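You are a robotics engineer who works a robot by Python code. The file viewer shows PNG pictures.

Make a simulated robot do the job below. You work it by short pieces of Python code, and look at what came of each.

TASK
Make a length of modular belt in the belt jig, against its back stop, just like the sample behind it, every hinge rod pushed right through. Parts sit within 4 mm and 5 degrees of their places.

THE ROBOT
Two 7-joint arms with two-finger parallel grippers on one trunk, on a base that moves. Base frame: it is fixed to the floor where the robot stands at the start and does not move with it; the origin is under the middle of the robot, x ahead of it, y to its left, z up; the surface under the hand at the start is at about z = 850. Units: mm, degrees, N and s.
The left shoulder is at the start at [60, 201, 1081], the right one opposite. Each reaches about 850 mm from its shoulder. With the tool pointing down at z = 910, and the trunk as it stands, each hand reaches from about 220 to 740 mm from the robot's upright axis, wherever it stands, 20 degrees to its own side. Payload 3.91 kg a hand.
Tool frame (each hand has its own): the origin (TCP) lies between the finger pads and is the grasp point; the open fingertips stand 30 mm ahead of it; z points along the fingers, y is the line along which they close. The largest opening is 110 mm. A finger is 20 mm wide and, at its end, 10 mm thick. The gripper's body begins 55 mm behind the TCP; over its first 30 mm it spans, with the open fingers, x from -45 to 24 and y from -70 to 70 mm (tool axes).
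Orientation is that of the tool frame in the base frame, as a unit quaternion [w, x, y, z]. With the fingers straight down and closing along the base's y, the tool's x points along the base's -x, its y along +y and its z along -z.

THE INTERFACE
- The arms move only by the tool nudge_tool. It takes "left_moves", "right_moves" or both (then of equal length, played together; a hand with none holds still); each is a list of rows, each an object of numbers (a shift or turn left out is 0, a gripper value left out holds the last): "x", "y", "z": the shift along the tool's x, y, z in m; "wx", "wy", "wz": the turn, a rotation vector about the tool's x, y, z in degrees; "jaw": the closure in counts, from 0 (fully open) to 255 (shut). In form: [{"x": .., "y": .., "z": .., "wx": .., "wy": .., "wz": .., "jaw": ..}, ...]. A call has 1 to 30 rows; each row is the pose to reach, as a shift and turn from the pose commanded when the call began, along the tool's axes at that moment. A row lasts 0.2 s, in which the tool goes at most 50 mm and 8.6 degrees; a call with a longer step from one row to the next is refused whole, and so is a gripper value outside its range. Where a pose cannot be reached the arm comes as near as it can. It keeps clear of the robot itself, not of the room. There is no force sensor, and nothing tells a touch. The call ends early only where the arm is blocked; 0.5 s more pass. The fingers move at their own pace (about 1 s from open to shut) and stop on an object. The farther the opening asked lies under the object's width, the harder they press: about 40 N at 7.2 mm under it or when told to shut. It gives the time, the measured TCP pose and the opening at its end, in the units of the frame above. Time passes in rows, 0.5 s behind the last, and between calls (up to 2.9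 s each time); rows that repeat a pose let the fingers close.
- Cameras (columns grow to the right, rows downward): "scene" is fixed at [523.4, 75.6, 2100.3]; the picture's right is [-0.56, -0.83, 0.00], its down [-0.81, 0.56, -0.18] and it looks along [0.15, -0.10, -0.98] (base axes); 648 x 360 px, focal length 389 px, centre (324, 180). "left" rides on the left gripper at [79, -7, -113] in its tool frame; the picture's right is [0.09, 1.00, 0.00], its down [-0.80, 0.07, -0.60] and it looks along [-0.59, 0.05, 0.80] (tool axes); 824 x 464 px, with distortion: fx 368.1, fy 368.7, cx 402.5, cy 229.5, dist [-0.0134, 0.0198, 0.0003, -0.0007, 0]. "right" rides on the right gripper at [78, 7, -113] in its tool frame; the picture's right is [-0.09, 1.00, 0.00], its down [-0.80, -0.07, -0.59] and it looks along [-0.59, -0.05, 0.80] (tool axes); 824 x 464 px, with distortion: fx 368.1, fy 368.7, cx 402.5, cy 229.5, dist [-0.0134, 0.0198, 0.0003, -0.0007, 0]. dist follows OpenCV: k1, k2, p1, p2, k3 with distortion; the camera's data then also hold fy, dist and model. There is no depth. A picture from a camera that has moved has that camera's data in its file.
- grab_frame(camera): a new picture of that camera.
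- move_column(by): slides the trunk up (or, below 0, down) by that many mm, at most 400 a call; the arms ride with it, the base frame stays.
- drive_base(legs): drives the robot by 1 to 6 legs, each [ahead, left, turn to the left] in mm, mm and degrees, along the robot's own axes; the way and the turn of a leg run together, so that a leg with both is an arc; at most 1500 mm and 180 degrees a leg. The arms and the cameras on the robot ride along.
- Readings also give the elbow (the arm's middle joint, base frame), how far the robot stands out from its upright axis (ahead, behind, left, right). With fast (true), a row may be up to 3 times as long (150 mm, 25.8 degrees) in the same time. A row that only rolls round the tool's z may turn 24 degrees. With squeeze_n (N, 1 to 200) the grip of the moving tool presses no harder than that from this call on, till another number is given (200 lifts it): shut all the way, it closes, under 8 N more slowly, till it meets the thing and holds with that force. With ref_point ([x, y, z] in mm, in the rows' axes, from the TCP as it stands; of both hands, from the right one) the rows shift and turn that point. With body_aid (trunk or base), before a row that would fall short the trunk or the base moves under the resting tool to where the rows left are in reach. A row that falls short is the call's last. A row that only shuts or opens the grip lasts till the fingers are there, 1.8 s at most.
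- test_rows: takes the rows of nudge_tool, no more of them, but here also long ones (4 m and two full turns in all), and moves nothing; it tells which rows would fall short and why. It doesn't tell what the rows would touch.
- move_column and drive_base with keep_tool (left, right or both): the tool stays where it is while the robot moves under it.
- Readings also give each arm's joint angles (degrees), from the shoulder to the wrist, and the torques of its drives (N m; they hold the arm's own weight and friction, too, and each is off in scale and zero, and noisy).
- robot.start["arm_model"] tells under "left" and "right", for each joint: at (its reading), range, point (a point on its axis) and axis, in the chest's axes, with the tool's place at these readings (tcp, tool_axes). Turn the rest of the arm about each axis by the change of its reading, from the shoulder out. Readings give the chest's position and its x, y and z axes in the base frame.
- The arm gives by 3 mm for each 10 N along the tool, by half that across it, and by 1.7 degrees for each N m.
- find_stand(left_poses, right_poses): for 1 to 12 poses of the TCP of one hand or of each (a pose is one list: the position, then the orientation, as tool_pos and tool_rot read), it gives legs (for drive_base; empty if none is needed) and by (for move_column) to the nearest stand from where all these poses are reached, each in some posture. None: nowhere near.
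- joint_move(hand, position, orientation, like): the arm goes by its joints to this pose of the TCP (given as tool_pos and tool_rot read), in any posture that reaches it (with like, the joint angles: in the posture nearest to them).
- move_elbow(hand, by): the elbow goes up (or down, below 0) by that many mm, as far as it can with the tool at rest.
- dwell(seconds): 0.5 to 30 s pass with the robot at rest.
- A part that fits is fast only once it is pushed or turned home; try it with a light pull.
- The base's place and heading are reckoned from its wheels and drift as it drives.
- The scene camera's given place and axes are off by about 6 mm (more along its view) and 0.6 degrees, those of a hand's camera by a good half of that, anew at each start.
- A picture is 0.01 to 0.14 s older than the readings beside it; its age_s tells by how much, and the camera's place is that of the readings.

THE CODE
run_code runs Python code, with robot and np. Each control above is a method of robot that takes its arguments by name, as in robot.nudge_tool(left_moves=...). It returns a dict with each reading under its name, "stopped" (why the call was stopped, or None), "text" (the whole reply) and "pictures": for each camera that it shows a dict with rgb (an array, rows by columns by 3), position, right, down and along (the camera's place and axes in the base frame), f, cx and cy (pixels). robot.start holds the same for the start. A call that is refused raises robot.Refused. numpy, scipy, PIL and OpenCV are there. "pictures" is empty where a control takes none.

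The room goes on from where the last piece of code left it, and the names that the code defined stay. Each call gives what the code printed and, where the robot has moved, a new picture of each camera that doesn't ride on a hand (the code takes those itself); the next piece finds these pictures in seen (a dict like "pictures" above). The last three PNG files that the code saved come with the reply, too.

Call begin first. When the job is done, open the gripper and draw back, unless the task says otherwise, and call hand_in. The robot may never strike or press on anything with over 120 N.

Request:
begin()

```text
The code runs in /workdir/runs/start0.
time: 0.0
left_tool_pos: [377.7, 18.3, 1171.1]
left_tool_rot: [-0.001, -0.001, 1.0, 0.0]
left_gripper_width: 109.9
left_joint angles: [-41.4, 21.0, -0.9, 87.9, -14.9, 84.6, 43.8]
left_joint torques: [-3.49, -9.07, 1.32, -6.8, -0.12, -0.04, -0.02]
left_elbow: [151.7, 231.0, 1404.1]
right_tool_pos: [391.5, -392.0, 1191.9]
right_tool_rot: [0.0, 0.0, 1.0, 0.0]
right_gripper_width: 110.0
right_joint angles: [-3.1, 4.8, -16.6, 80.7, -18.1, 89.9, -14.1]
right_joint torques: [-2.93, -6.57, 2.05, -5.95, -0.07, -0.07, -0.05]
right_elbow: [88.3, -313.8, 1398.9]
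trunk travel left (down, up): [-525.0, 65.0]
robot x, y, heading: [-2.2, -3.5, 0.2]
stands out: [438.0, 287.0, 305.0, 463.0]
chest position: [0.9, -0.7, 1081.2]
chest axes: [[1.0, 0.0, -0.0014], [0.0, 1.0, 0.0007], [0.0014, -0.0007, 1.0]]
at 0 s; pictures: scene
```

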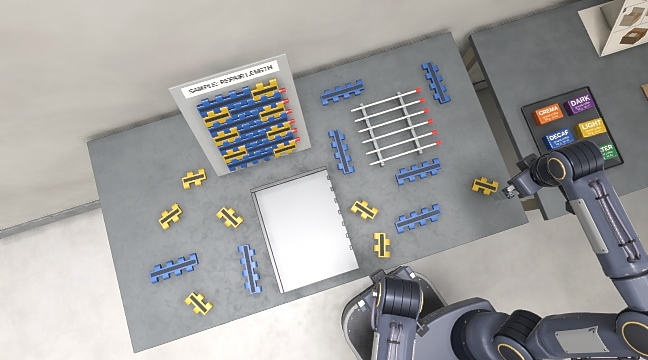

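```python
from PIL import Image
import cv2, json
print(robot.start.keys())
print(robot.start['arm_model'])
def save(p,name,scale=1,crop=None):
    im=Image.fromarray(p['rgb'] if isinstance(p,dict) else p)
    if crop: im=im.crop(crop)
    if scale!=1: im=im.resize((int(im.width*scale),int(im.height*scale)),Image.LANCZOS)
    im.save(name)
S0=robot.start['pictures']['scene']
print({k:v for k,v in S0.items() if k!='rgb'})
save(S0,'scene.png',3,(70,20,550,360))
r=robot.grab_frame(camera='left'); L=r['pictures']['left']; save(L,'l.png',1.5)
print({k:v for k,v in L.items() if k!='rgb'})
r=robot.grab_frame(camera='right'); R=r['pictures']['right']; save(R,'r.png',1.5)
print(r['text'])
```

```text
dict_keys(['stopped', 'text', 'time', 'left_tool_pos', 'left_tool_rot', 'left_gripper_width', 'left_joint angles', 'left_joint torques', 'left_elbow', 'right_tool_pos', 'right_tool_rot', 'right_gripper_width', 'right_joint angles', 'right_joint torques', 'right_elbow', 'trunk travel left (down, up)', 'robot x, y, heading', 'stands out', 'chest position', 'chest axes', 'pictures', 'arm_model'])
{'left': {'at': [-41.43, 21.03, -0.86, 87.94, -14.86, 84.56, 43.77], 'range': [[-129.0, 129.0], [-84.0, 118.0], [-147.0, 147.0], [2.0, 152.0], [-164.0, 164.0], [-115.0, 115.0], [-172.0, 172.0]], 'point': [[58.7, 146.9, -151.0], [58.5, 202.2, 0.2], [85.7, 212.1, 97.3], [149.0, 235.2, 324.1], [220.8, 166.5, 314.8], [373.4, 20.3, 295.1], [373.5, 20.3, 225.1]], 'axis': [[-0.0013, 0.3436, 0.9391], [0.6621, 0.7041, -0.2567], [-0.2677, -0.0977, -0.9585], [0.6515, 0.7145, -0.2548], [-0.719, 0.6888, 0.0931], [0.6918, 0.7221, 0.0006], [-0.0017, 0.0008, 1.0]], 'slides': [False, False, False, False, False, False, False], 'tcp': [373.7, 20.2, 90.1], 'tool_axes': [[-1.0, 0.0, -0.0017], [0.0, 1.0, -0.0008], [0.0017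, -0.0008, -1.0]]}, 'right': {'at': [-3.07, 4.77, -16.59, 80.72, -18.12, 89.87, -14.11], 'range': [[-129.0, 129.0], [-84.0, 118.0], [-147.0, 147.0], [2.0, 152.0], [-164.0, 164.0], [-115.0, 115.0], [-172.0, 172.0]], 'point': [[58.7, -145.5, -150.8], [58.5, -200.6, 0.5], [66.8, -234.8, 95.6], [86.2, -314.4, 317.5], [183.0, -338.8, 317.5], [388.7, -390.7, 317.4], [388.8, -390.7, 247.4]], 'axis': [[0.0013, 0.3422, -0.9396], [-0.0541, 0.9383, 0.3416], [0.0817, -0.3368, 0.938], [0.2323, 0.9217, 0.3107], [0.9697, -0.2443, -0.0003], [0.2443, 0.9697, -0.0002], [0.0019, -0.0007, -1.0]], 'slides': [False, False, False, False, False, False, False], 'tcp': [389.1, -390.8, 112.4], 'tool_axes': [[-1.0, 0.0004, -0.0019], [0.0004, 1.0, -0.0007], [0.0019, -0.0007, -1.0]]}}
{'position': array([ 523.4,   75.6, 2100.3]), 'right': array([-0.5643, -0.8255,  0.    ]), 'down': array([-0.8126,  0.5555, -0.1766]), 'along': array([ 0.1458, -0.0996, -0.9843]), 'f': 389.4, 'cx': 324.0, 'cy': 180.0, 'age_s': 0.033}
{'position': array([ 298.2,   11.7, 1282.8]), 'right': array([-0.0884,  0.9961,  0.001 ]), 'down': array([0.8011, 0.0705, 0.5944]), 'along': array([ 0.5921,  0.0533, -0.8042]), 'f': 368.1, 'cx': 402.5, 'cy': 229.5, 'fy': 368.7, 'dist': array([-0.0134,  0.0198,  0.0003, -0.0007,  0.    ]), 'model': 'radial', 'age_s': 0.054}
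taken
at 0 s; pictures: scene.png, l.png, r.png
```

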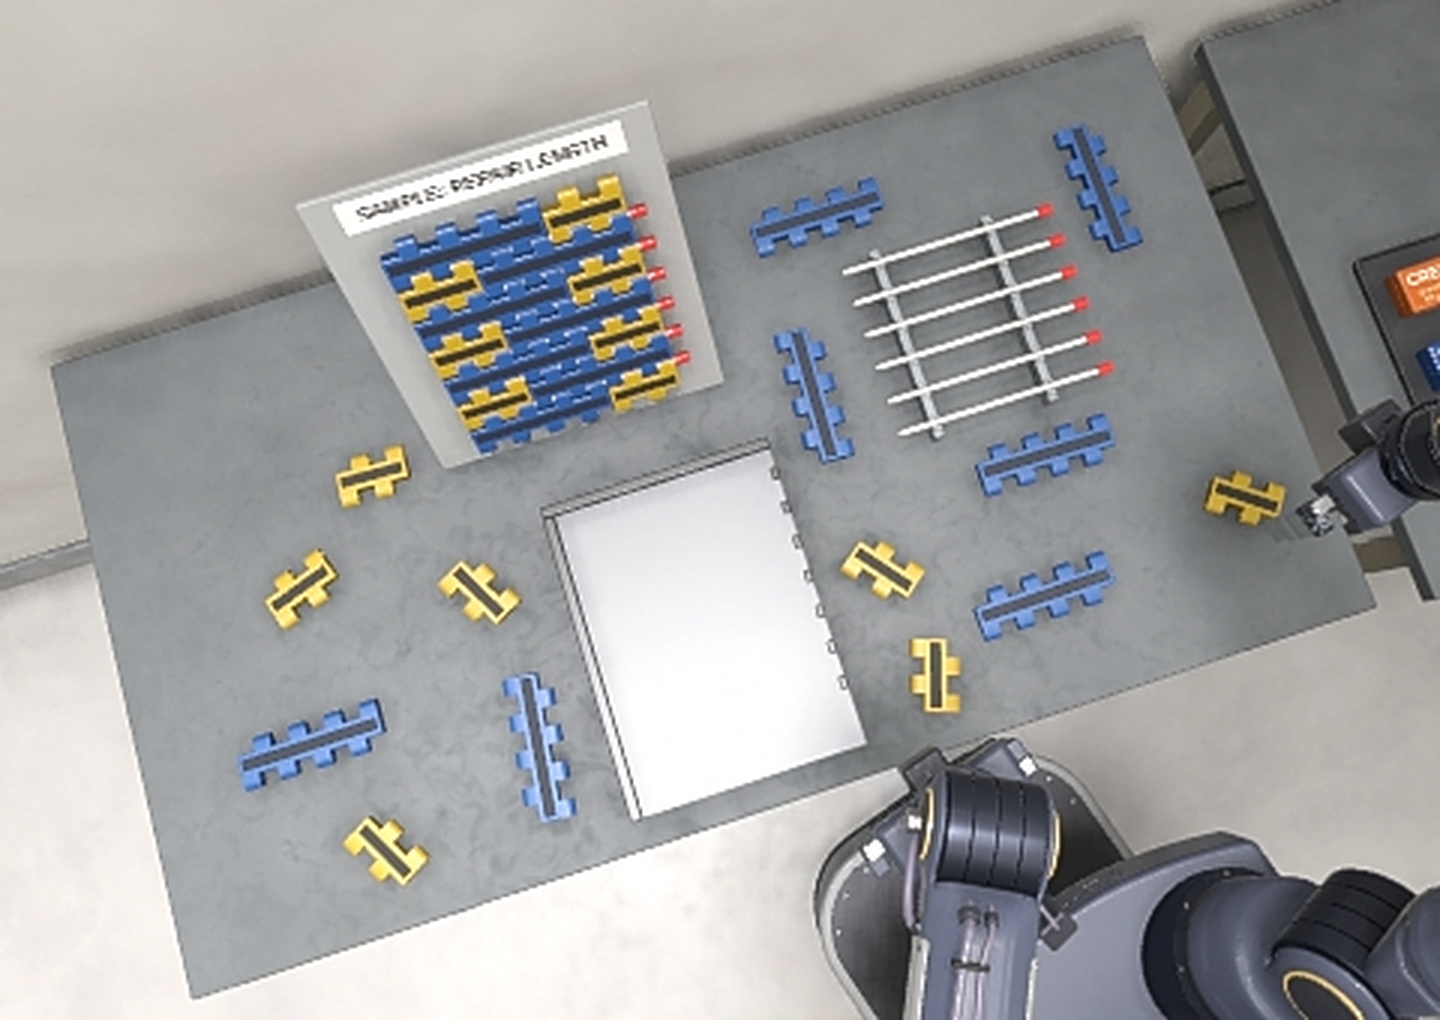

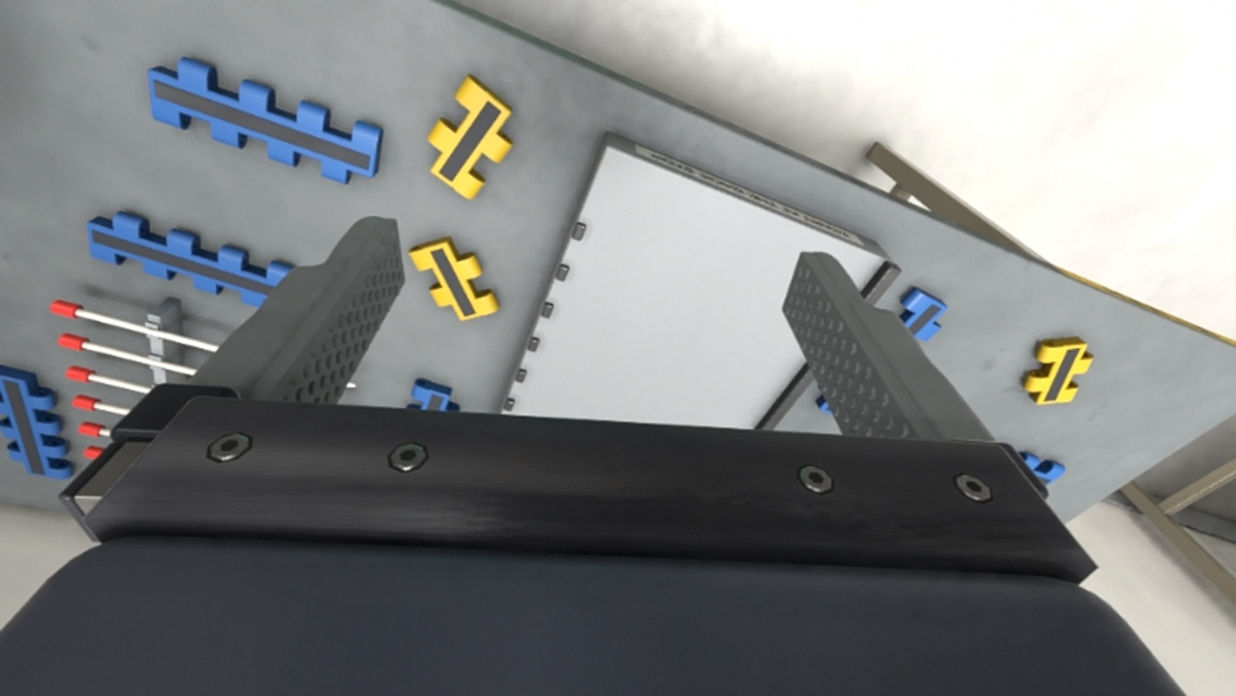

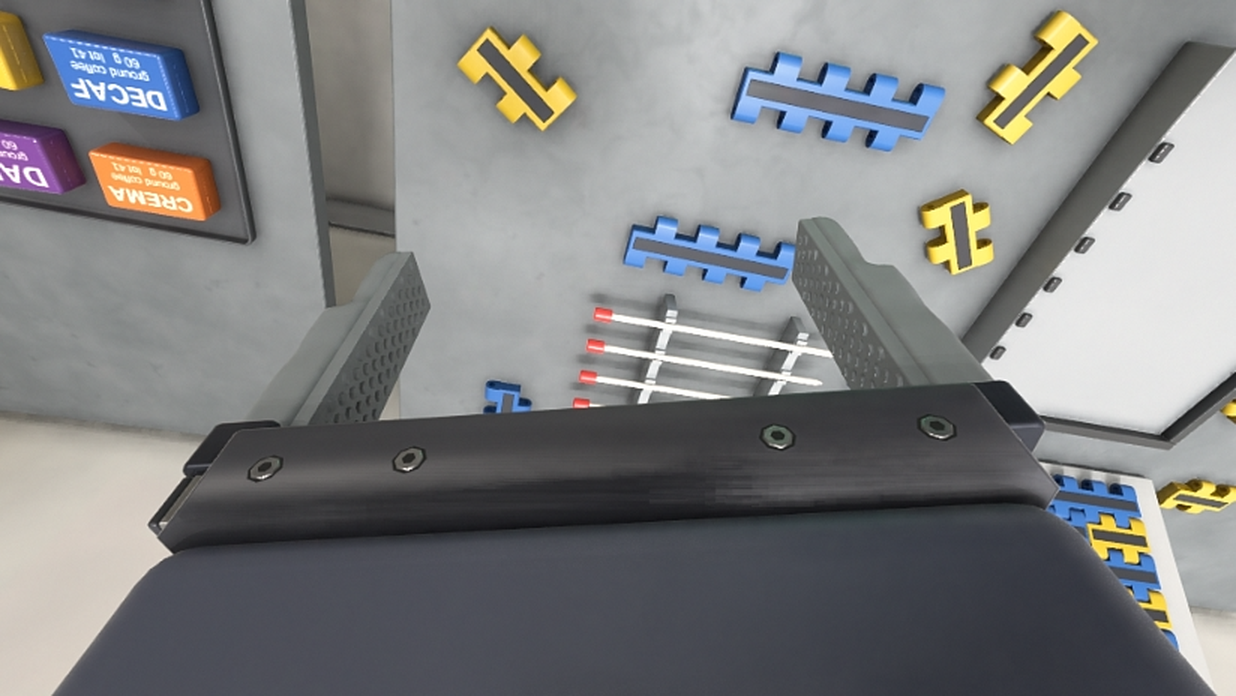

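```python
from scipy.spatial.transform import Rotation as Rot
def q2R(q): return Rot.from_quat([q[1],q[2],q[3],q[0]]).as_matrix()
def R2q(R):
    q=Rot.from_matrix(R).as_quat(); return [q[3],q[0],q[1],q[2]]
def camR(p):
    M=np.stack([p['right'],p['down'],p['along']],1)
    u,s,vt=np.linalg.svd(M); return u@vt
def proj(p,P):
    P=np.asarray(P,float); sh=P.shape[:-1]
    c=(P.reshape(-1,3)-p['position'])@camR(p)
    x=c[:,0]/c[:,2]; y=c[:,1]/c[:,2]
    if 'dist' in p:
        k1,k2,p1,p2,k3=p['dist']; r2=x*x+y*y; f=1+k1*r2+k2*r2*r2+k3*r2**3
        x,y=x*f+2*p1*x*y+p2*(r2+2*x*x), y*f+p1*(r2+2*y*y)+2*p2*x*y
    u=p['f']*x+p['cx']; v=p.get('fy',p['f'])*y+p['cy']
    u[c[:,2]<=1]=-1e4
    return np.stack([u,v],-1).reshape(sh+(2,))
def ray(p,uv):
    uv=np.asarray(uv,float).reshape(-1,2)
    K=np.array([[p['f'],0,p['cx']],[0,p.get('fy',p['f']),p['cy']],[0,0,1]])
    n=cv2.undistortPoints(uv.reshape(-1,1,2),K,np.array(p.get('dist',np.zeros(5)),float)).reshape(-1,2)
    d=np.c_[n,np.ones(len(n))]@camR(p).T
    return d/np.linalg.norm(d,axis=1,keepdims=True)
def hit(p,uv,z):
    d=ray(p,uv); t=(z-p['position'][2])/d[:,2]
    return np.squeeze(p['position']+d*t[:,None])
for uv in [(52,367),(1141,36),(1376,607),(192,998),(543,510),(767,437),(866,744),(636,820)]:
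    print(uv, hit(S0,(uv[0]/3+70-0.33,uv[1]/3+20-0.33),850).round(1))
```

```text
(52, 367) [1258.5  526.3  850. ]
(1141, 36) [ 895.2 -712.9  850. ]
(1376, 607) [ 226.8 -513.7  850. ]
(192, 998) [596.4 722.5 850. ]
(543, 510) [816.7 163.7 850. ]
(767, 437) [746.5 -82.2 850. ]
(866, 744) [417.3  17.8 850. ]
(636, 820) [488.8 258.3 850. ]
at 0 s; pictures: none, as the robot has not moved
```

```python
TH=np.radians(-16.6)
RT=np.array([[np.cos(TH),-np.sin(TH),0],[np.sin(TH),np.cos(TH),0],[0,0,1]])  # table->base
def T2B(P): return np.asarray(P,float)@RT.T
def B2T(P): return np.asarray(P,float)@RT
def ortho(p,u0,u1,v0,v1,z,s=1.0,grid=None,name=None):
    us=u1-np.arange(int((u1-u0)*s))/s; vs=v1-np.arange(int((v1-v0)*s))/s
    V,U=np.meshgrid(vs,us)
    P=T2B(np.stack([U,V,np.full_like(U,z)],-1))
    uv=proj(p,P).astype(np.float32)
    im=cv2.remap(p['rgb'],uv[...,0],uv[...,1],cv2.INTER_CUBIC)
    if grid:
        im=im.copy(); ov=im.copy()
        for u in np.arange(np.ceil(u0/grid)*grid,u1,grid):
            y=int(round((u1-u)*s)); cv2.line(ov,(0,y),(im.shape[1],y),(255,0,255),1)
        for v in np.arange(np.ceil(v0/grid)*grid,v1,grid):
            x=int(round((v1-v)*s)); cv2.line(ov,(x,0),(x,im.shape[0]),(255,0,255),1)
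        im=cv2.addWeighted(im,0.75,ov,0.25,0)
        for u in np.arange(np.ceil(u0/grid)*grid,u1,grid):
            y=int(round((u1-u)*s)); cv2.putText(im,'%g'%u,(2,y-2),0,0.4,(200,0,0),1)
        for v in np.arange(np.ceil(v0/grid)*grid,v1,grid):
            x=int(round((v1-v)*s)); cv2.putText(im,'%g'%v,(x+2,12),0,0.4,(200,0,0),1)
    if name: Image.fromarray(im).save(name)
    return im
ortho(S0,100,1150,-500,950,860,1.0,100,'o.png')
save(S0,'s2.png',7,(160,45,320,185))
```

```text
at 0 s; pictures: o.png, s2.png
```

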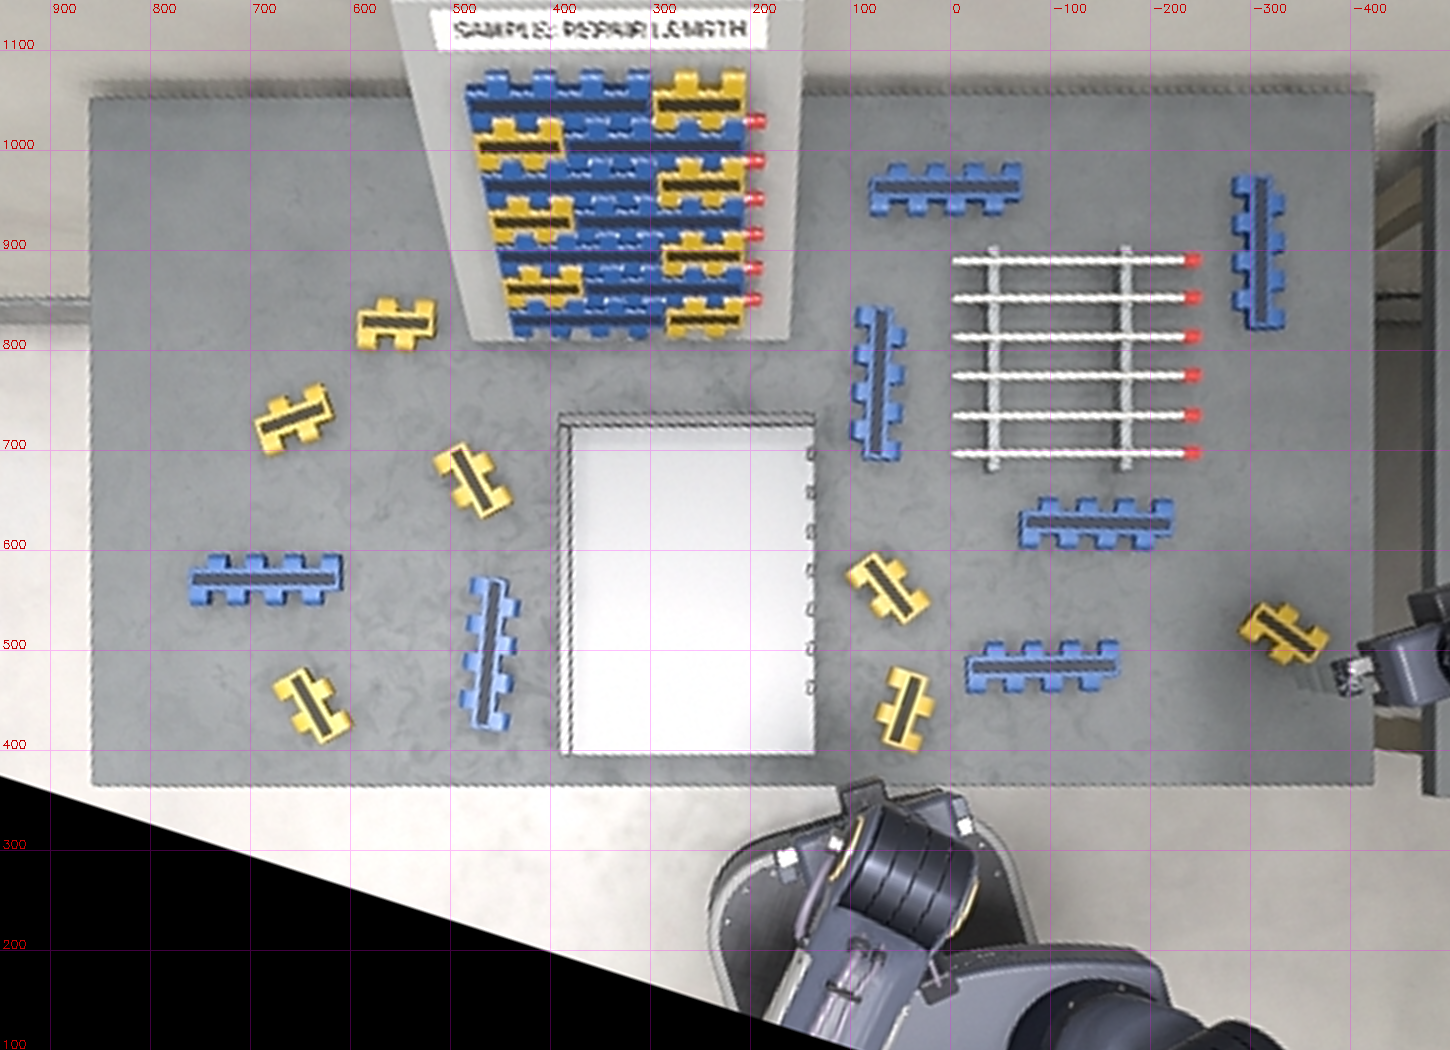

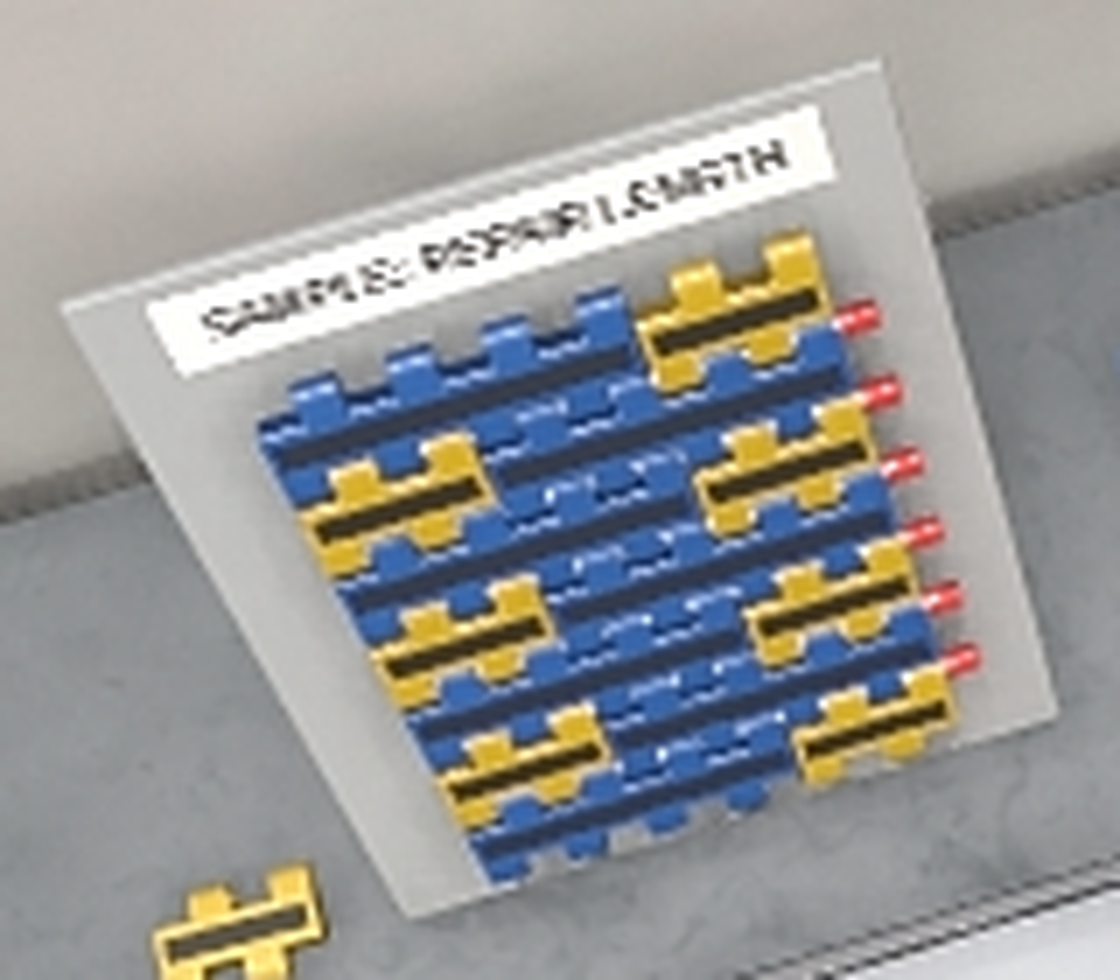

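```python
ST=dict(robot.start)
def upd(r):
    for k,v in r.items():
        if k not in('pictures',): ST[k]=v
    if r.get('stopped'): print('STOPPED:',r['stopped'])
    return r
def meas(h):  # table frame
    return B2T(ST[h+'_tool_pos']), RT.T@q2R(ST[h+'_tool_rot'])
R0=np.diag([-1.,1,-1])
def Rz(a): return Rot.from_euler('z',a,degrees=True).as_matrix()
def Ry(a): return Rot.from_euler('y',a,degrees=True).as_matrix()
def Rx(a): return Rot.from_euler('x',a,degrees=True).as_matrix()
def Rd(yaw=0,pitch=0): # pitch>0: fingers lean away from camera side (point forward)
    return Rz(yaw)@Ry(-pitch)@R0
def pose7(p,R): return list(map(float,T2B(p)))+list(map(float,R2q(RT@R)))
for h,pts in [('right',[(960,5,870),(900,-308,870),(890,-200,880),(517,-335,870),(440,45,870),(700,260,880),(450,300,880)]),('left',[(826,553,870),(731,656,870),(570,685,870),(445,638,870),(700,260,880),(450,200,880)])]:
    r=robot.find_stand(**{h+'_poses':[pose7(p,Rd()) for p in pts]})
    print(r['text'])
```

```text
legs: [[150.0, -150.0, 0.0], [0.0, 0.0, 60.0]]
by: -200.0
legs: [[375.0, 75.0, 0.0], [0.0, 0.0, -15.0]]
by: -200.0
at 0 s; pictures: scene
```

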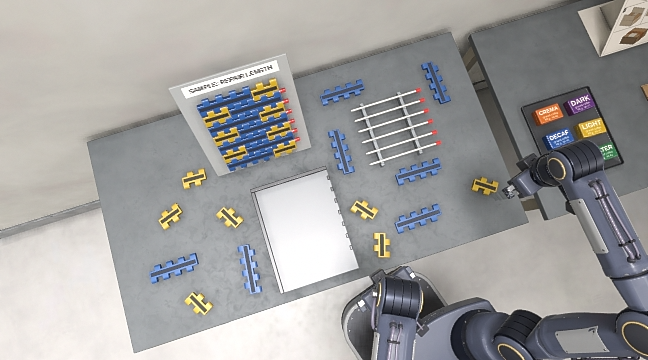

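```python
from scipy.spatial.transform import Slerp
CMD={}
JAW={'left':0,'right':0}
def sync(h=None):
    for k in ([h] if h else ['left','right']): CMD[k]=meas(k)
def rows_for(h,poses,jaws=None):
    p0,Rc=CMD[h]; rows=[]
    for i,(p,R) in enumerate(poses):
        d=Rc.T@(np.asarray(p)-p0)/1000; w=Rot.from_matrix(Rc.T@R).as_rotvec(degrees=True)
        row=dict(x=float(d[0]),y=float(d[1]),z=float(d[2]),wx=float(w[0]),wy=float(w[1]),wz=float(w[2]))
        if jaws is not None and jaws[i] is not None: row['jaw']=float(jaws[i])
        rows.append(row)
    return rows
def interp(a,b,step=35,ang=7.5):
    (p0,Ra),(p1,Rb)=a,b
    p0=np.asarray(p0,float);p1=np.asarray(p1,float)
    w=Rot.from_matrix(Ra.T@Rb).as_rotvec()
    n=max(1,int(np.ceil(max(np.linalg.norm(p1-p0)/step,np.degrees(np.linalg.norm(w))/ang))))
    return [(p0+(p1-p0)*k/n, Ra@Rot.from_rotvec(w*k/n).as_matrix()) for k in range(1,n+1)]
def w2j(w): return float(np.clip(255*(1-w/110),0,255))
class MoveErr(Exception): pass
def play(h,poses,jaw=None,**kw):
    r=None
    for i in range(0,len(poses),20):
        ch=poses[i:i+20]
        rows=rows_for(h,ch,[jaw]*len(ch))
        r=upd(robot.nudge_tool(**{h+'_moves':rows},**kw))
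        if r['stopped']:
            print(r['text']); sync(h); raise MoveErr(r['stopped'])
        CMD[h]=ch[-1]
    return r
def go(h,p=None,R=None,w=None,step=35,ang=7.5,hold=0,**kw):
    p=CMD[h][0] if p is None else np.asarray(p,float); R=CMD[h][1] if R is None else R
    ps=interp(CMD[h],(p,R),step,ang); ps+=[ps[-1]]*hold
    return play(h,ps,None if w is None else w2j(w),**kw)
def rel(h,d,**kw): return go(h,CMD[h][0]+np.asarray(d,float),**kw)
def err(h):
    p,R=meas(h); return (p-CMD[h][0]).round(2), Rot.from_matrix(R@CMD[h][1].T).as_rotvec(degrees=True).round(2)
def show(h):
    p,R=meas(h); print(h,'pos',p.round(1),'err',*err(h),'w',ST[h+'_gripper_width'],'q',ST[h+'_joint angles'])
PICS=[]
def grab(h):
    r=robot.grab_frame(camera=h); p=r['pictures'][h]; p['hand']=h
    if h!='scene': p['tool']=meas(h)
    PICS.append(p); return p
r=upd(robot.drive_base(legs=[[0,0,-16.8],[0,150,0]]))
print(r['text']); sync()
show('left');show('right')
```

```text
time: 2.7
left_tool_pos: [412.6, 53.0, 1170.0]
left_tool_rot: [-0.001, 0.15, 0.989, 0.001]
left_gripper_width: 109.9
left_joint angles: [-41.4, 21.0, -0.9, 87.9, -14.9, 84.6, 43.7]
left_joint torques: [-3.41, -9.51, 1.37, -6.72, -0.08, -0.08, -0.06]
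left_elbow: [260.3, 325.6, 1403.7]
right_tool_pos: [304.4, -345.4, 1192.0]
right_tool_rot: [-0.001, 0.15, 0.989, 0.001]
right_gripper_width: 110.0
right_joint angles: [-3.1, 4.8, -16.6, 80.7, -18.1, 90.0, -14.1]
right_joint torques: [-2.95, -6.72, 2.14, -5.43, -0.12, -0.05, -0.01]
right_elbow: [38.0, -182.2, 1396.4]
trunk travel left (down, up): [-525.0, 65.0]
robot x, y, heading: [49.4, 148.8, -17.4]
stands out: [438.0, 287.0, 305.0, 462.0]
chest position: [46.9, 145.0, 1080.8]
chest axes: [[0.955, -0.2967, -0.0013], [0.2967, 0.955, 0.0005], [0.0011, -0.0009, 1.0]]
left pos [ 380.3  168.7 1170. ] err [0. 0. 0.] [0. 0. 0.] w 109.9 q [-41.4, 21.0, -0.9, 87.9, -14.9, 84.6, 43.7]
right pos [ 390.4 -244.  1192. ] err [0. 0. 0.] [0. 0. 0.] w 110.0 q [-3.1, 4.8, -16.6, 80.7, -18.1, 90.0, -14.1]
at 3 s; pictures: scene
```

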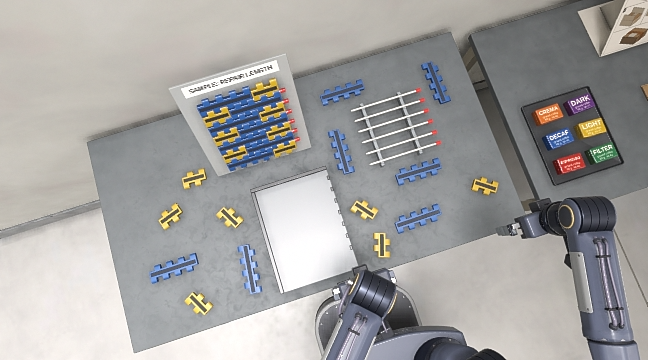

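```python
go('left',(340,260,960),Rd(0,10)); show('left')
p=grab('left'); save(np.rot90(p['rgb'],2).copy(),'a.png',1.6)
go('left',(520,260,1000),Rd(0,0)); show('left')
p=grab('left'); save(np.rot90(p['rgb'],2).copy(),'b.png',1.6)
```

```text
left pos [338.6 259.7 960. ] err [-1.37 -0.34  0.  ] [-0.18  0.    0.19] w 109.9 q [-35.2, 19.6, -11.0, 131.7, -35.9, 33.2, 55.0]
left pos [517.4 259.9 999.7] err [-2.57 -0.15 -0.3 ] [ 0.1   0.13 -0.08] w 109.9 q [-18.5, 39.0, -4.4, 85.4, -18.9, 62.4, 25.4]
at 7 s; pictures: scene, a.png, b.png
```

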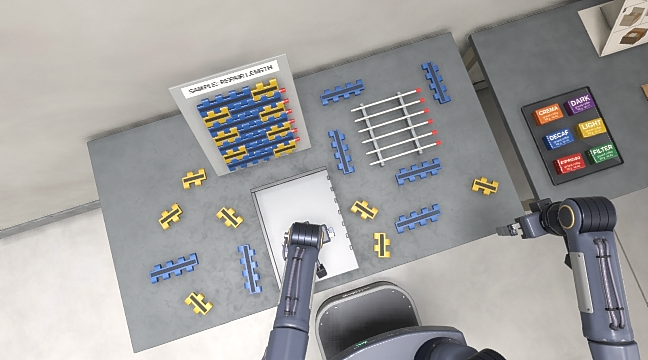

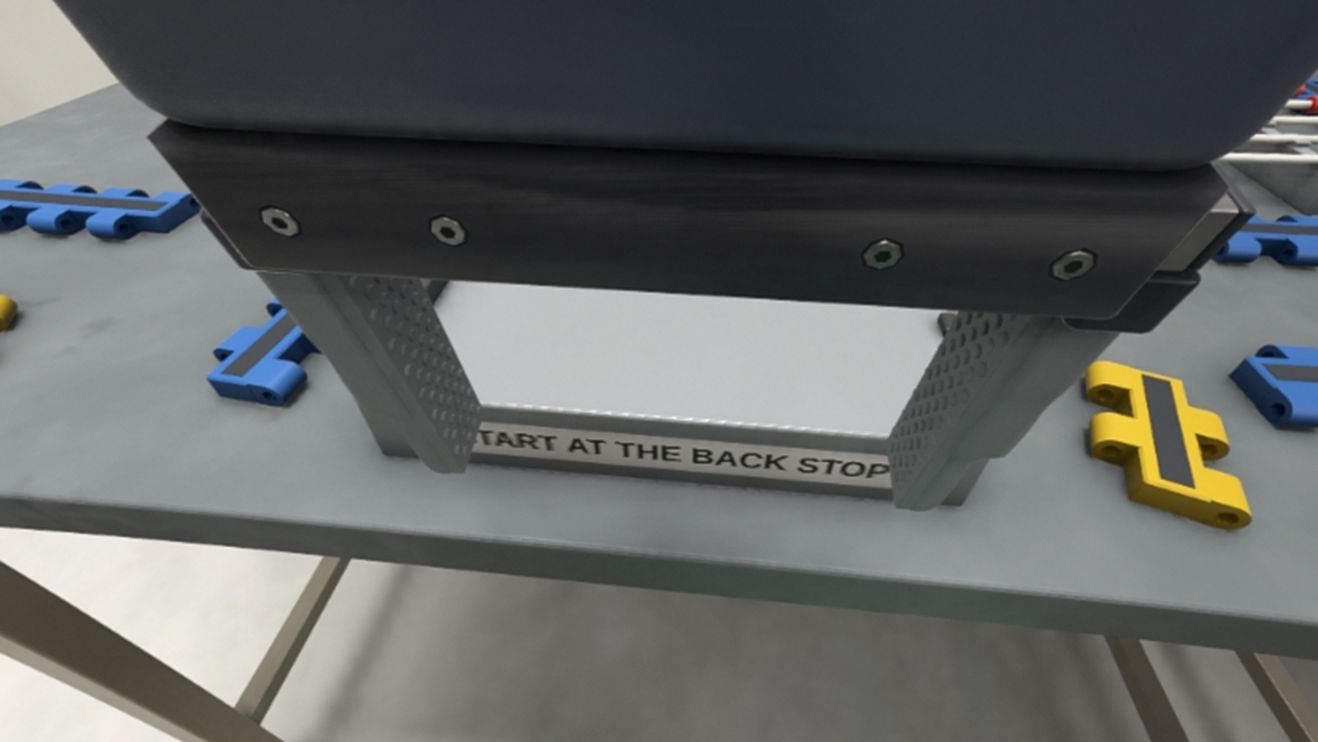

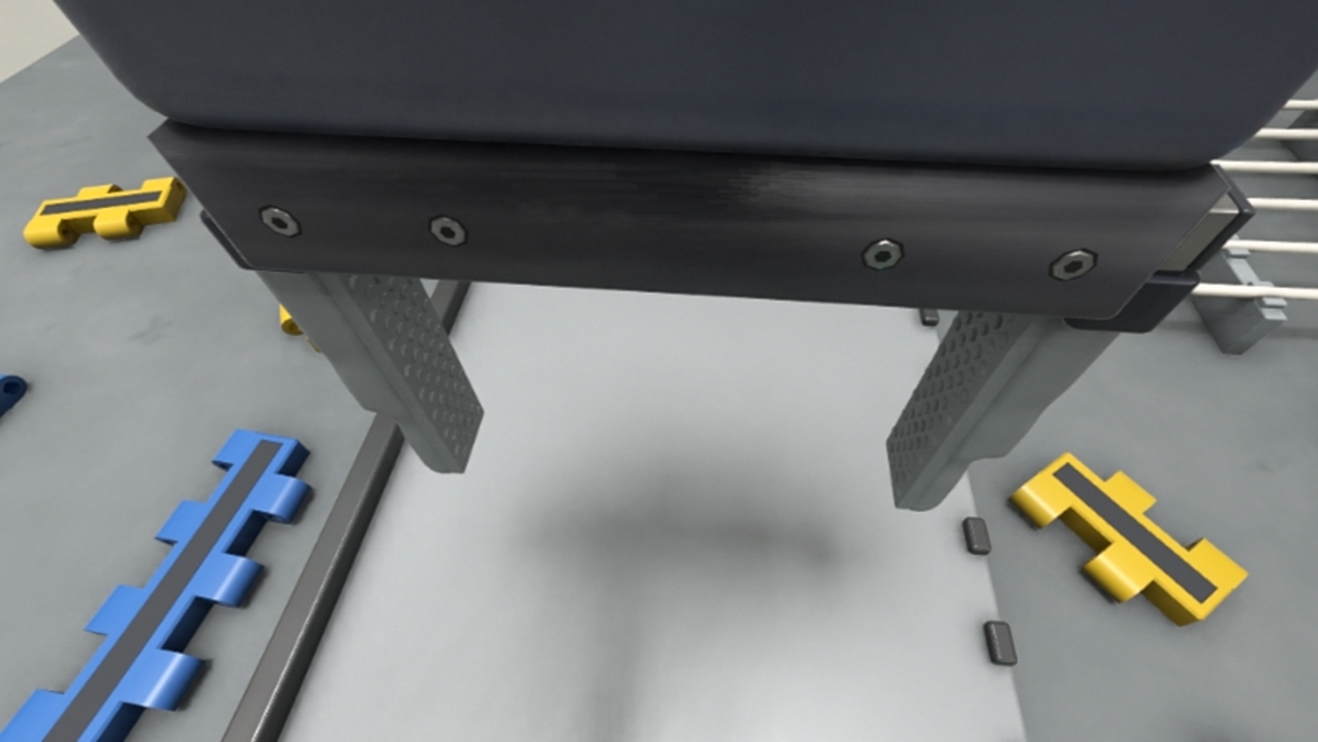

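```python
go('left',(480,350,1100),Rd(0,0))
go('right',(330,-300,1150),Rd(90,20)); show('right')
p=grab('right'); save(np.rot90(p['rgb'],2).copy(),'a.png',1.6)
im=ortho(p,-100,600,-200,500,850,1.5,50,'b.png')
print(ST['stands out'],B2T(ST['chest position']))
```

```text
right pos [ 328.7 -299.8 1150.6] err [-1.26  0.22  0.6 ] [-0.2  -0.37 -0.21] w 110.0 q [14.8, 5.2, -25.2, 81.8, 2.2, 93.2, -130.3]
[520.0, 287.0, 345.0, 589.0] [   3.57765314  152.16389321 1080.8       ]
at 12 s; pictures: scene, a.png, b.png
```

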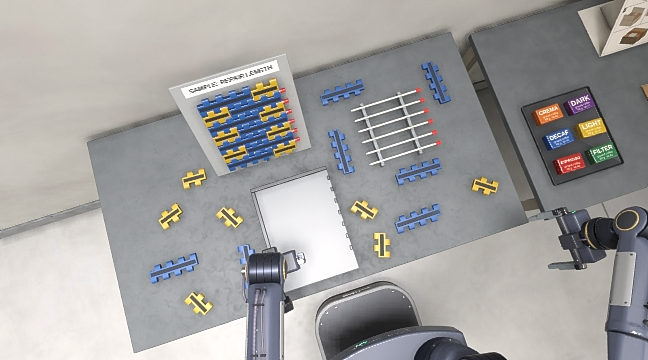

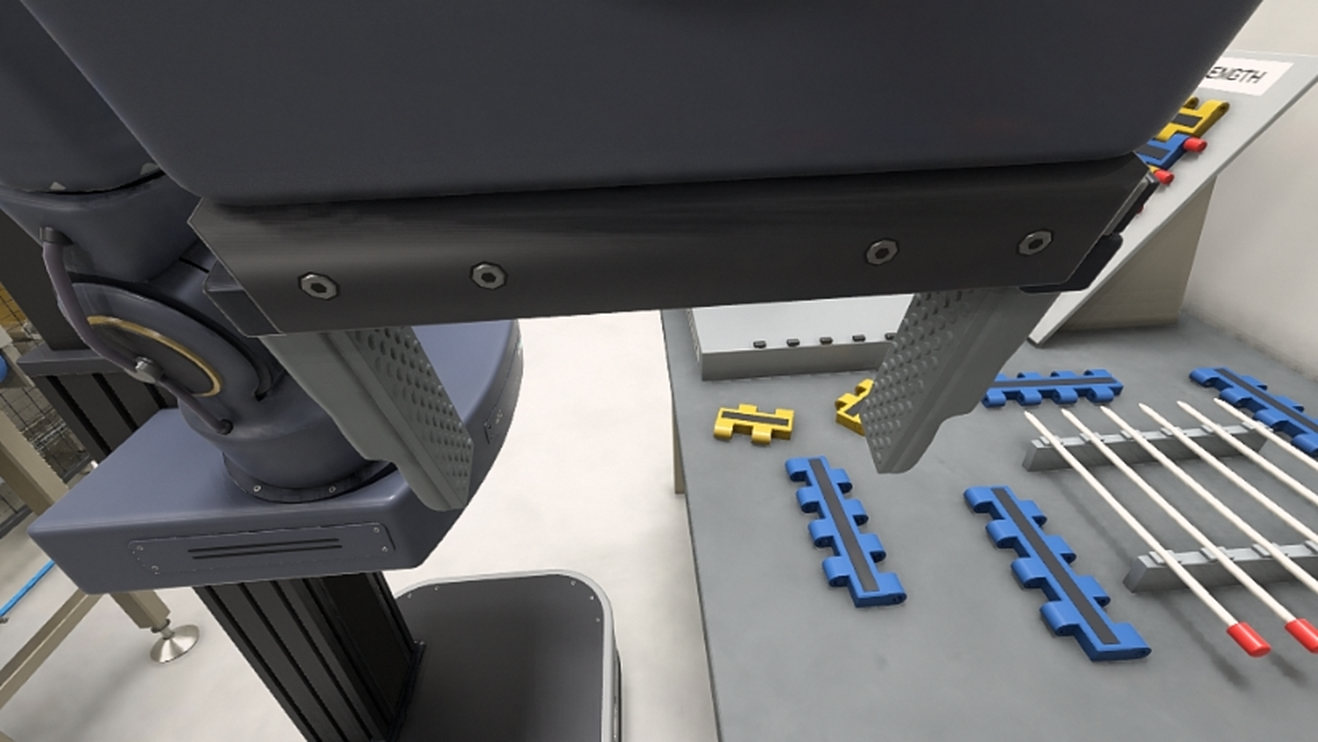

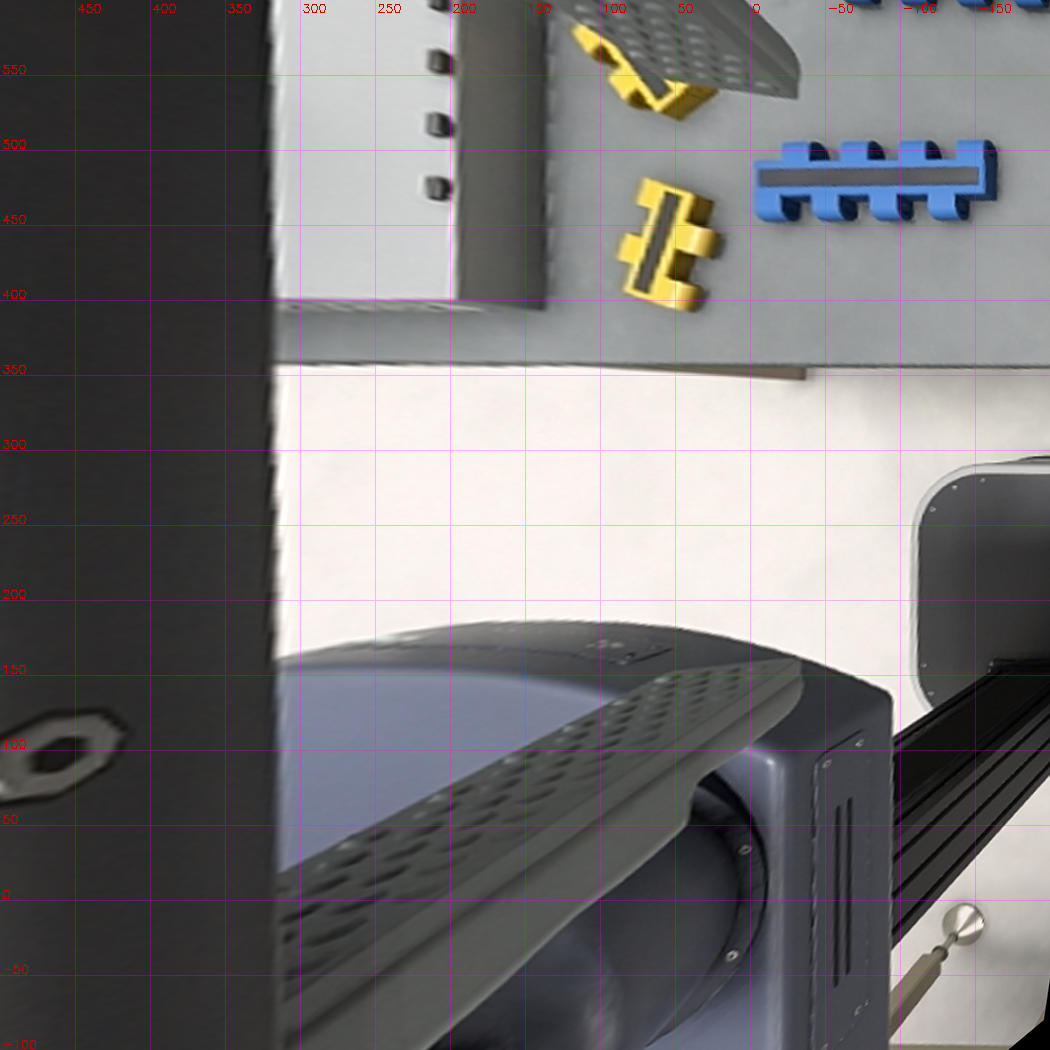

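```python
go('right',(380,-150,1100),Rd(0,0))
go('left',(400,420,1100),Rd(0,0))
r=upd(robot.drive_base(legs=[[125,30,0.6]])); sync()
print(ST['robot x, y, heading'],B2T(ST['chest position']))
go('right',(480,-60,950),Rd(0,0)); show('right')
p=grab('right'); save(np.rot90(p['rgb'],2).copy(),'a.png',1.6)
go('right',(480,45,915),Rd(0,0)); show('right')
p=grab('right'); save(np.rot90(p['rgb'],2).copy(),'b.png',1.6)
```

```text
[175.8, 138.9, -16.6] [ 130.52248393  182.07726708 1081.6       ]
right pos [479.3 -61.8 950.1] err [-0.66 -1.83  0.1 ] [-0.1  -0.13  0.16] w 110.0 q [-4.4, 15.8, -8.1, 124.9, -27.7, 41.6, 17.6]
right pos [479.4  43.7 913.8] err [-0.6  -1.32 -1.2 ] [-0.13  0.1   0.05] w 110.0 q [-19.3, 29.0, -6.3, 125.5, -30.4, 34.4, 40.2]
at 21 s; pictures: scene, a.png, b.png
```

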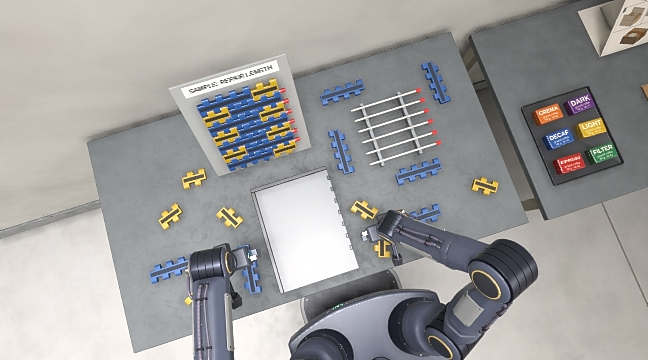

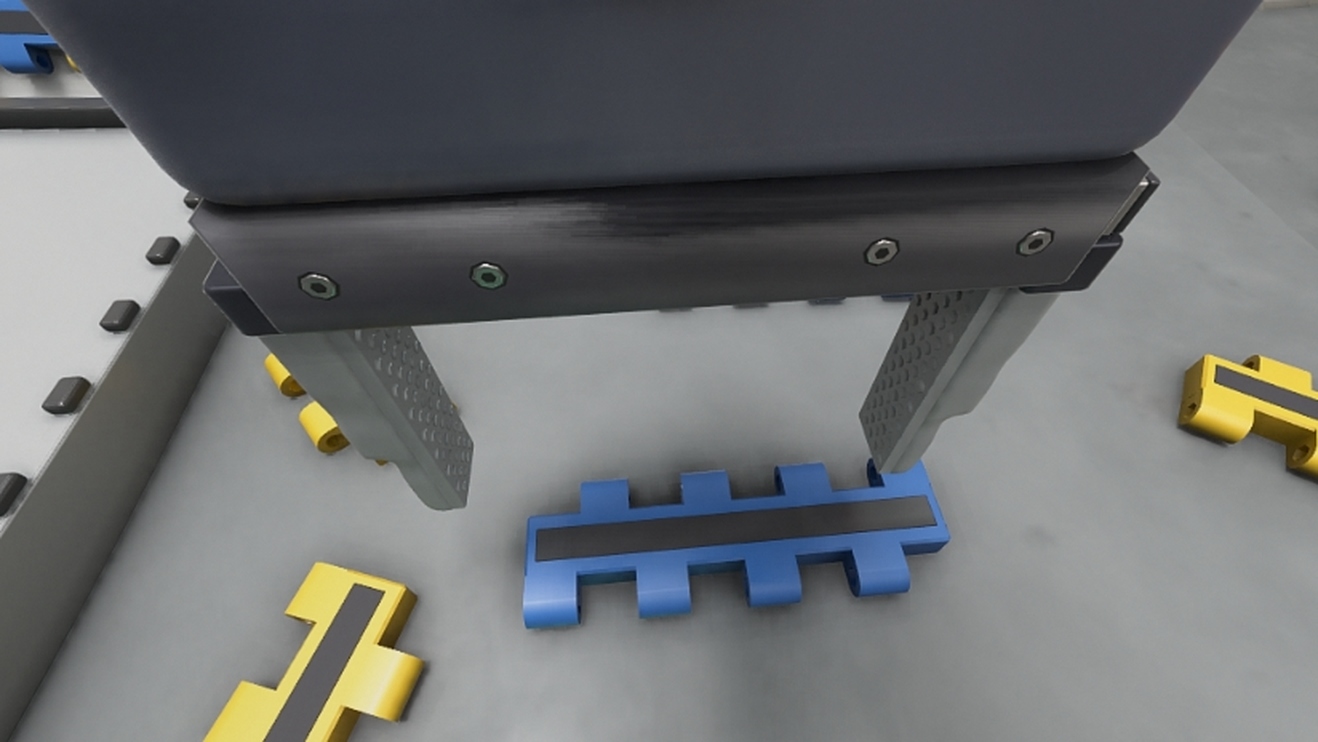

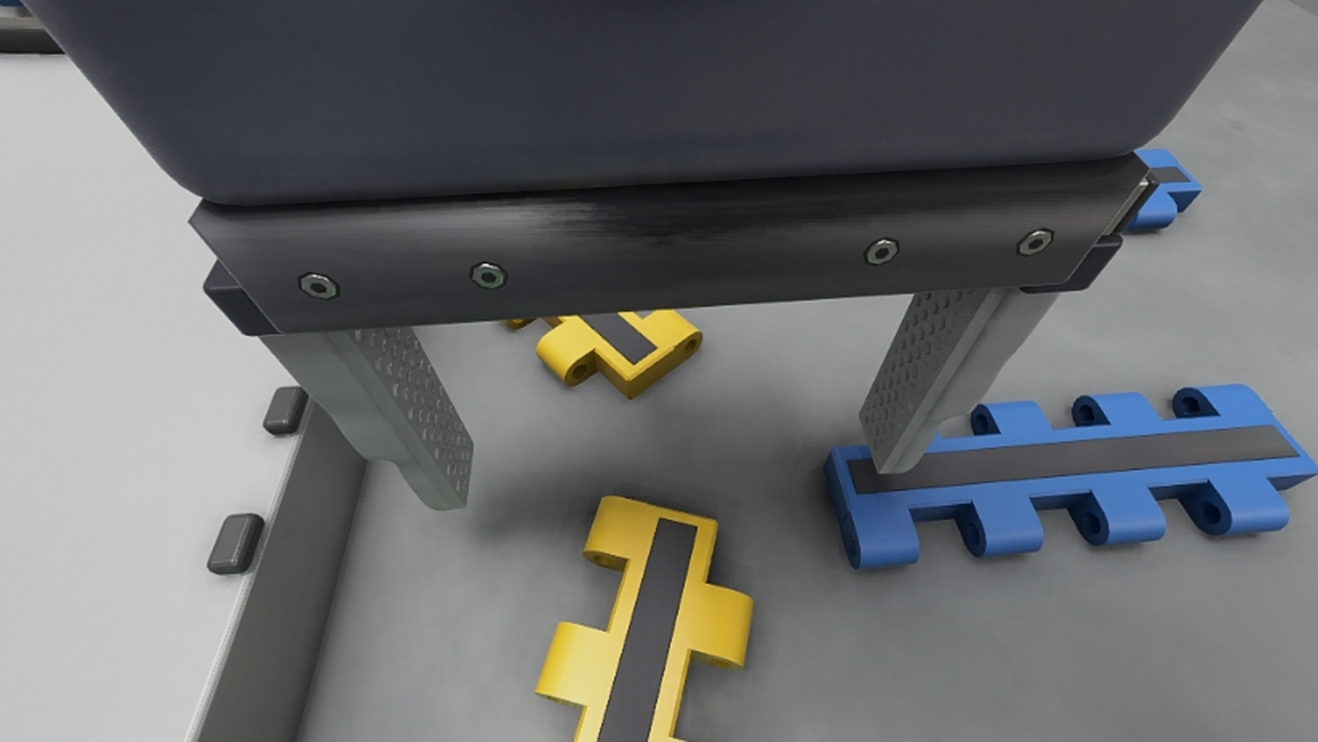

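```python
CAMT={'left':np.array([79,-7,-113.]),'right':np.array([78,7,-113.])}
def look_pose(h,target,R,dist,ang=20,side=0):
    # tool position such that target lies at angle ang (from tool z toward -x) from the camera
    d=np.array([-np.sin(np.radians(ang)),np.tan(np.radians(side)),np.cos(np.radians(ang))]); d/=np.linalg.norm(d)
    return np.asarray(target,float)-R@(CAMT[h]+d*dist)
CAL={'left':[],'right':[]}
go('right',(480,45,1000))
tg=(484,-88,866)
views=[(0,0,260,20,0),(0,-20,280,22,0),(0,15,300,18,0),(-35,0,260,20,5),(-35,-15,330,15,-20),(0,0,350,12,25),(35,0,260,20,-5),(60,10,300,14,0),(90,0,320,22,0),(90,-20,320,22,20),(60,0,380,30,-25),(20,0,240,12,0),(0,0,400,30,0)]
for y,pt,d,a,s in views:
    R=Rd(y,pt); P=look_pose('right',tg,R,d,a,s); print(P.round(0))
    assert P[2]>940
    go('right',P,R,hold=2); CAL['right'].append(grab('right')); print(err('right'))
def sheet(ps,name,n=3,sc=0.6):
    ims=[cv2.resize(np.rot90(p['rgb'] if isinstance(p,dict) else p,2).copy(),None,fx=sc,fy=sc,interpolation=cv2.INTER_AREA) for p in ps]
    while len(ims)%n: ims.append(ims[0]*0)
    Image.fromarray(np.vstack([np.hstack(ims[i:i+n]) for i in range(0,len(ims),n)])).save(name)
sheet(CAL['right'],'a.png')
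```

```text
[473. -95. 997.]
(array([ 0.06, -0.62, -1.12]), array([ 0.02, -0.11,  0.05]))
[ 509.  -95. 1013.]
(array([-1.5 , -2.41, -1.47]), array([-0.03,  0.03, -0.1 ]))
[ 425.  -95. 1029.]
(array([-1.4 , -1.03, -1.34]), array([ 0.09,  0.15, -0.09]))
[ 458. -106.  996.]
(array([-0.66, -2.56, -3.09]), array([0.13, 0.09, 0.01]))
[ 582.  -28. 1047.]
(array([-1.91, -0.91, -1.16]), array([-0.2 ,  0.21, -0.15]))
[ 496. -243. 1063.]
(array([ 0.05, -1.13, -1.08]), array([ 0.02, -0.11, -0.08]))
[466. -81. 996.]
(array([-2.56, -1.92, -0.59]), array([-0.1 , -0.05, -0.21]))
[ 477. -114. 1042.]
(array([-1.65, -0.11, -0.52]), array([ 0.06, -0.1 , -0.16]))
[ 491. -130. 1050.]
(array([-1.24, -0.86, -1.  ]), array([0.14, 0.18, 0.18]))
[ 600.  -64. 1034.]
(array([-0.54, -0.24, -0.36]), array([-0.06, -0.17, -0.21]))
[ 304.  -93. 1051.]
(array([-1.98, -1.81, -0.26]), array([-0.16,  0.02, -0.22]))
[513. -85. 988.]
(array([-1.73,  0.35,  0.64]), array([-0.14,  0.07,  0.15]))
[ 362.  -95. 1099.]
(array([-1.6 ,  0.21, -3.11]), array([-0.  , -0.  ,  0.05]))
at 47 s; pictures: scene, a.png
```

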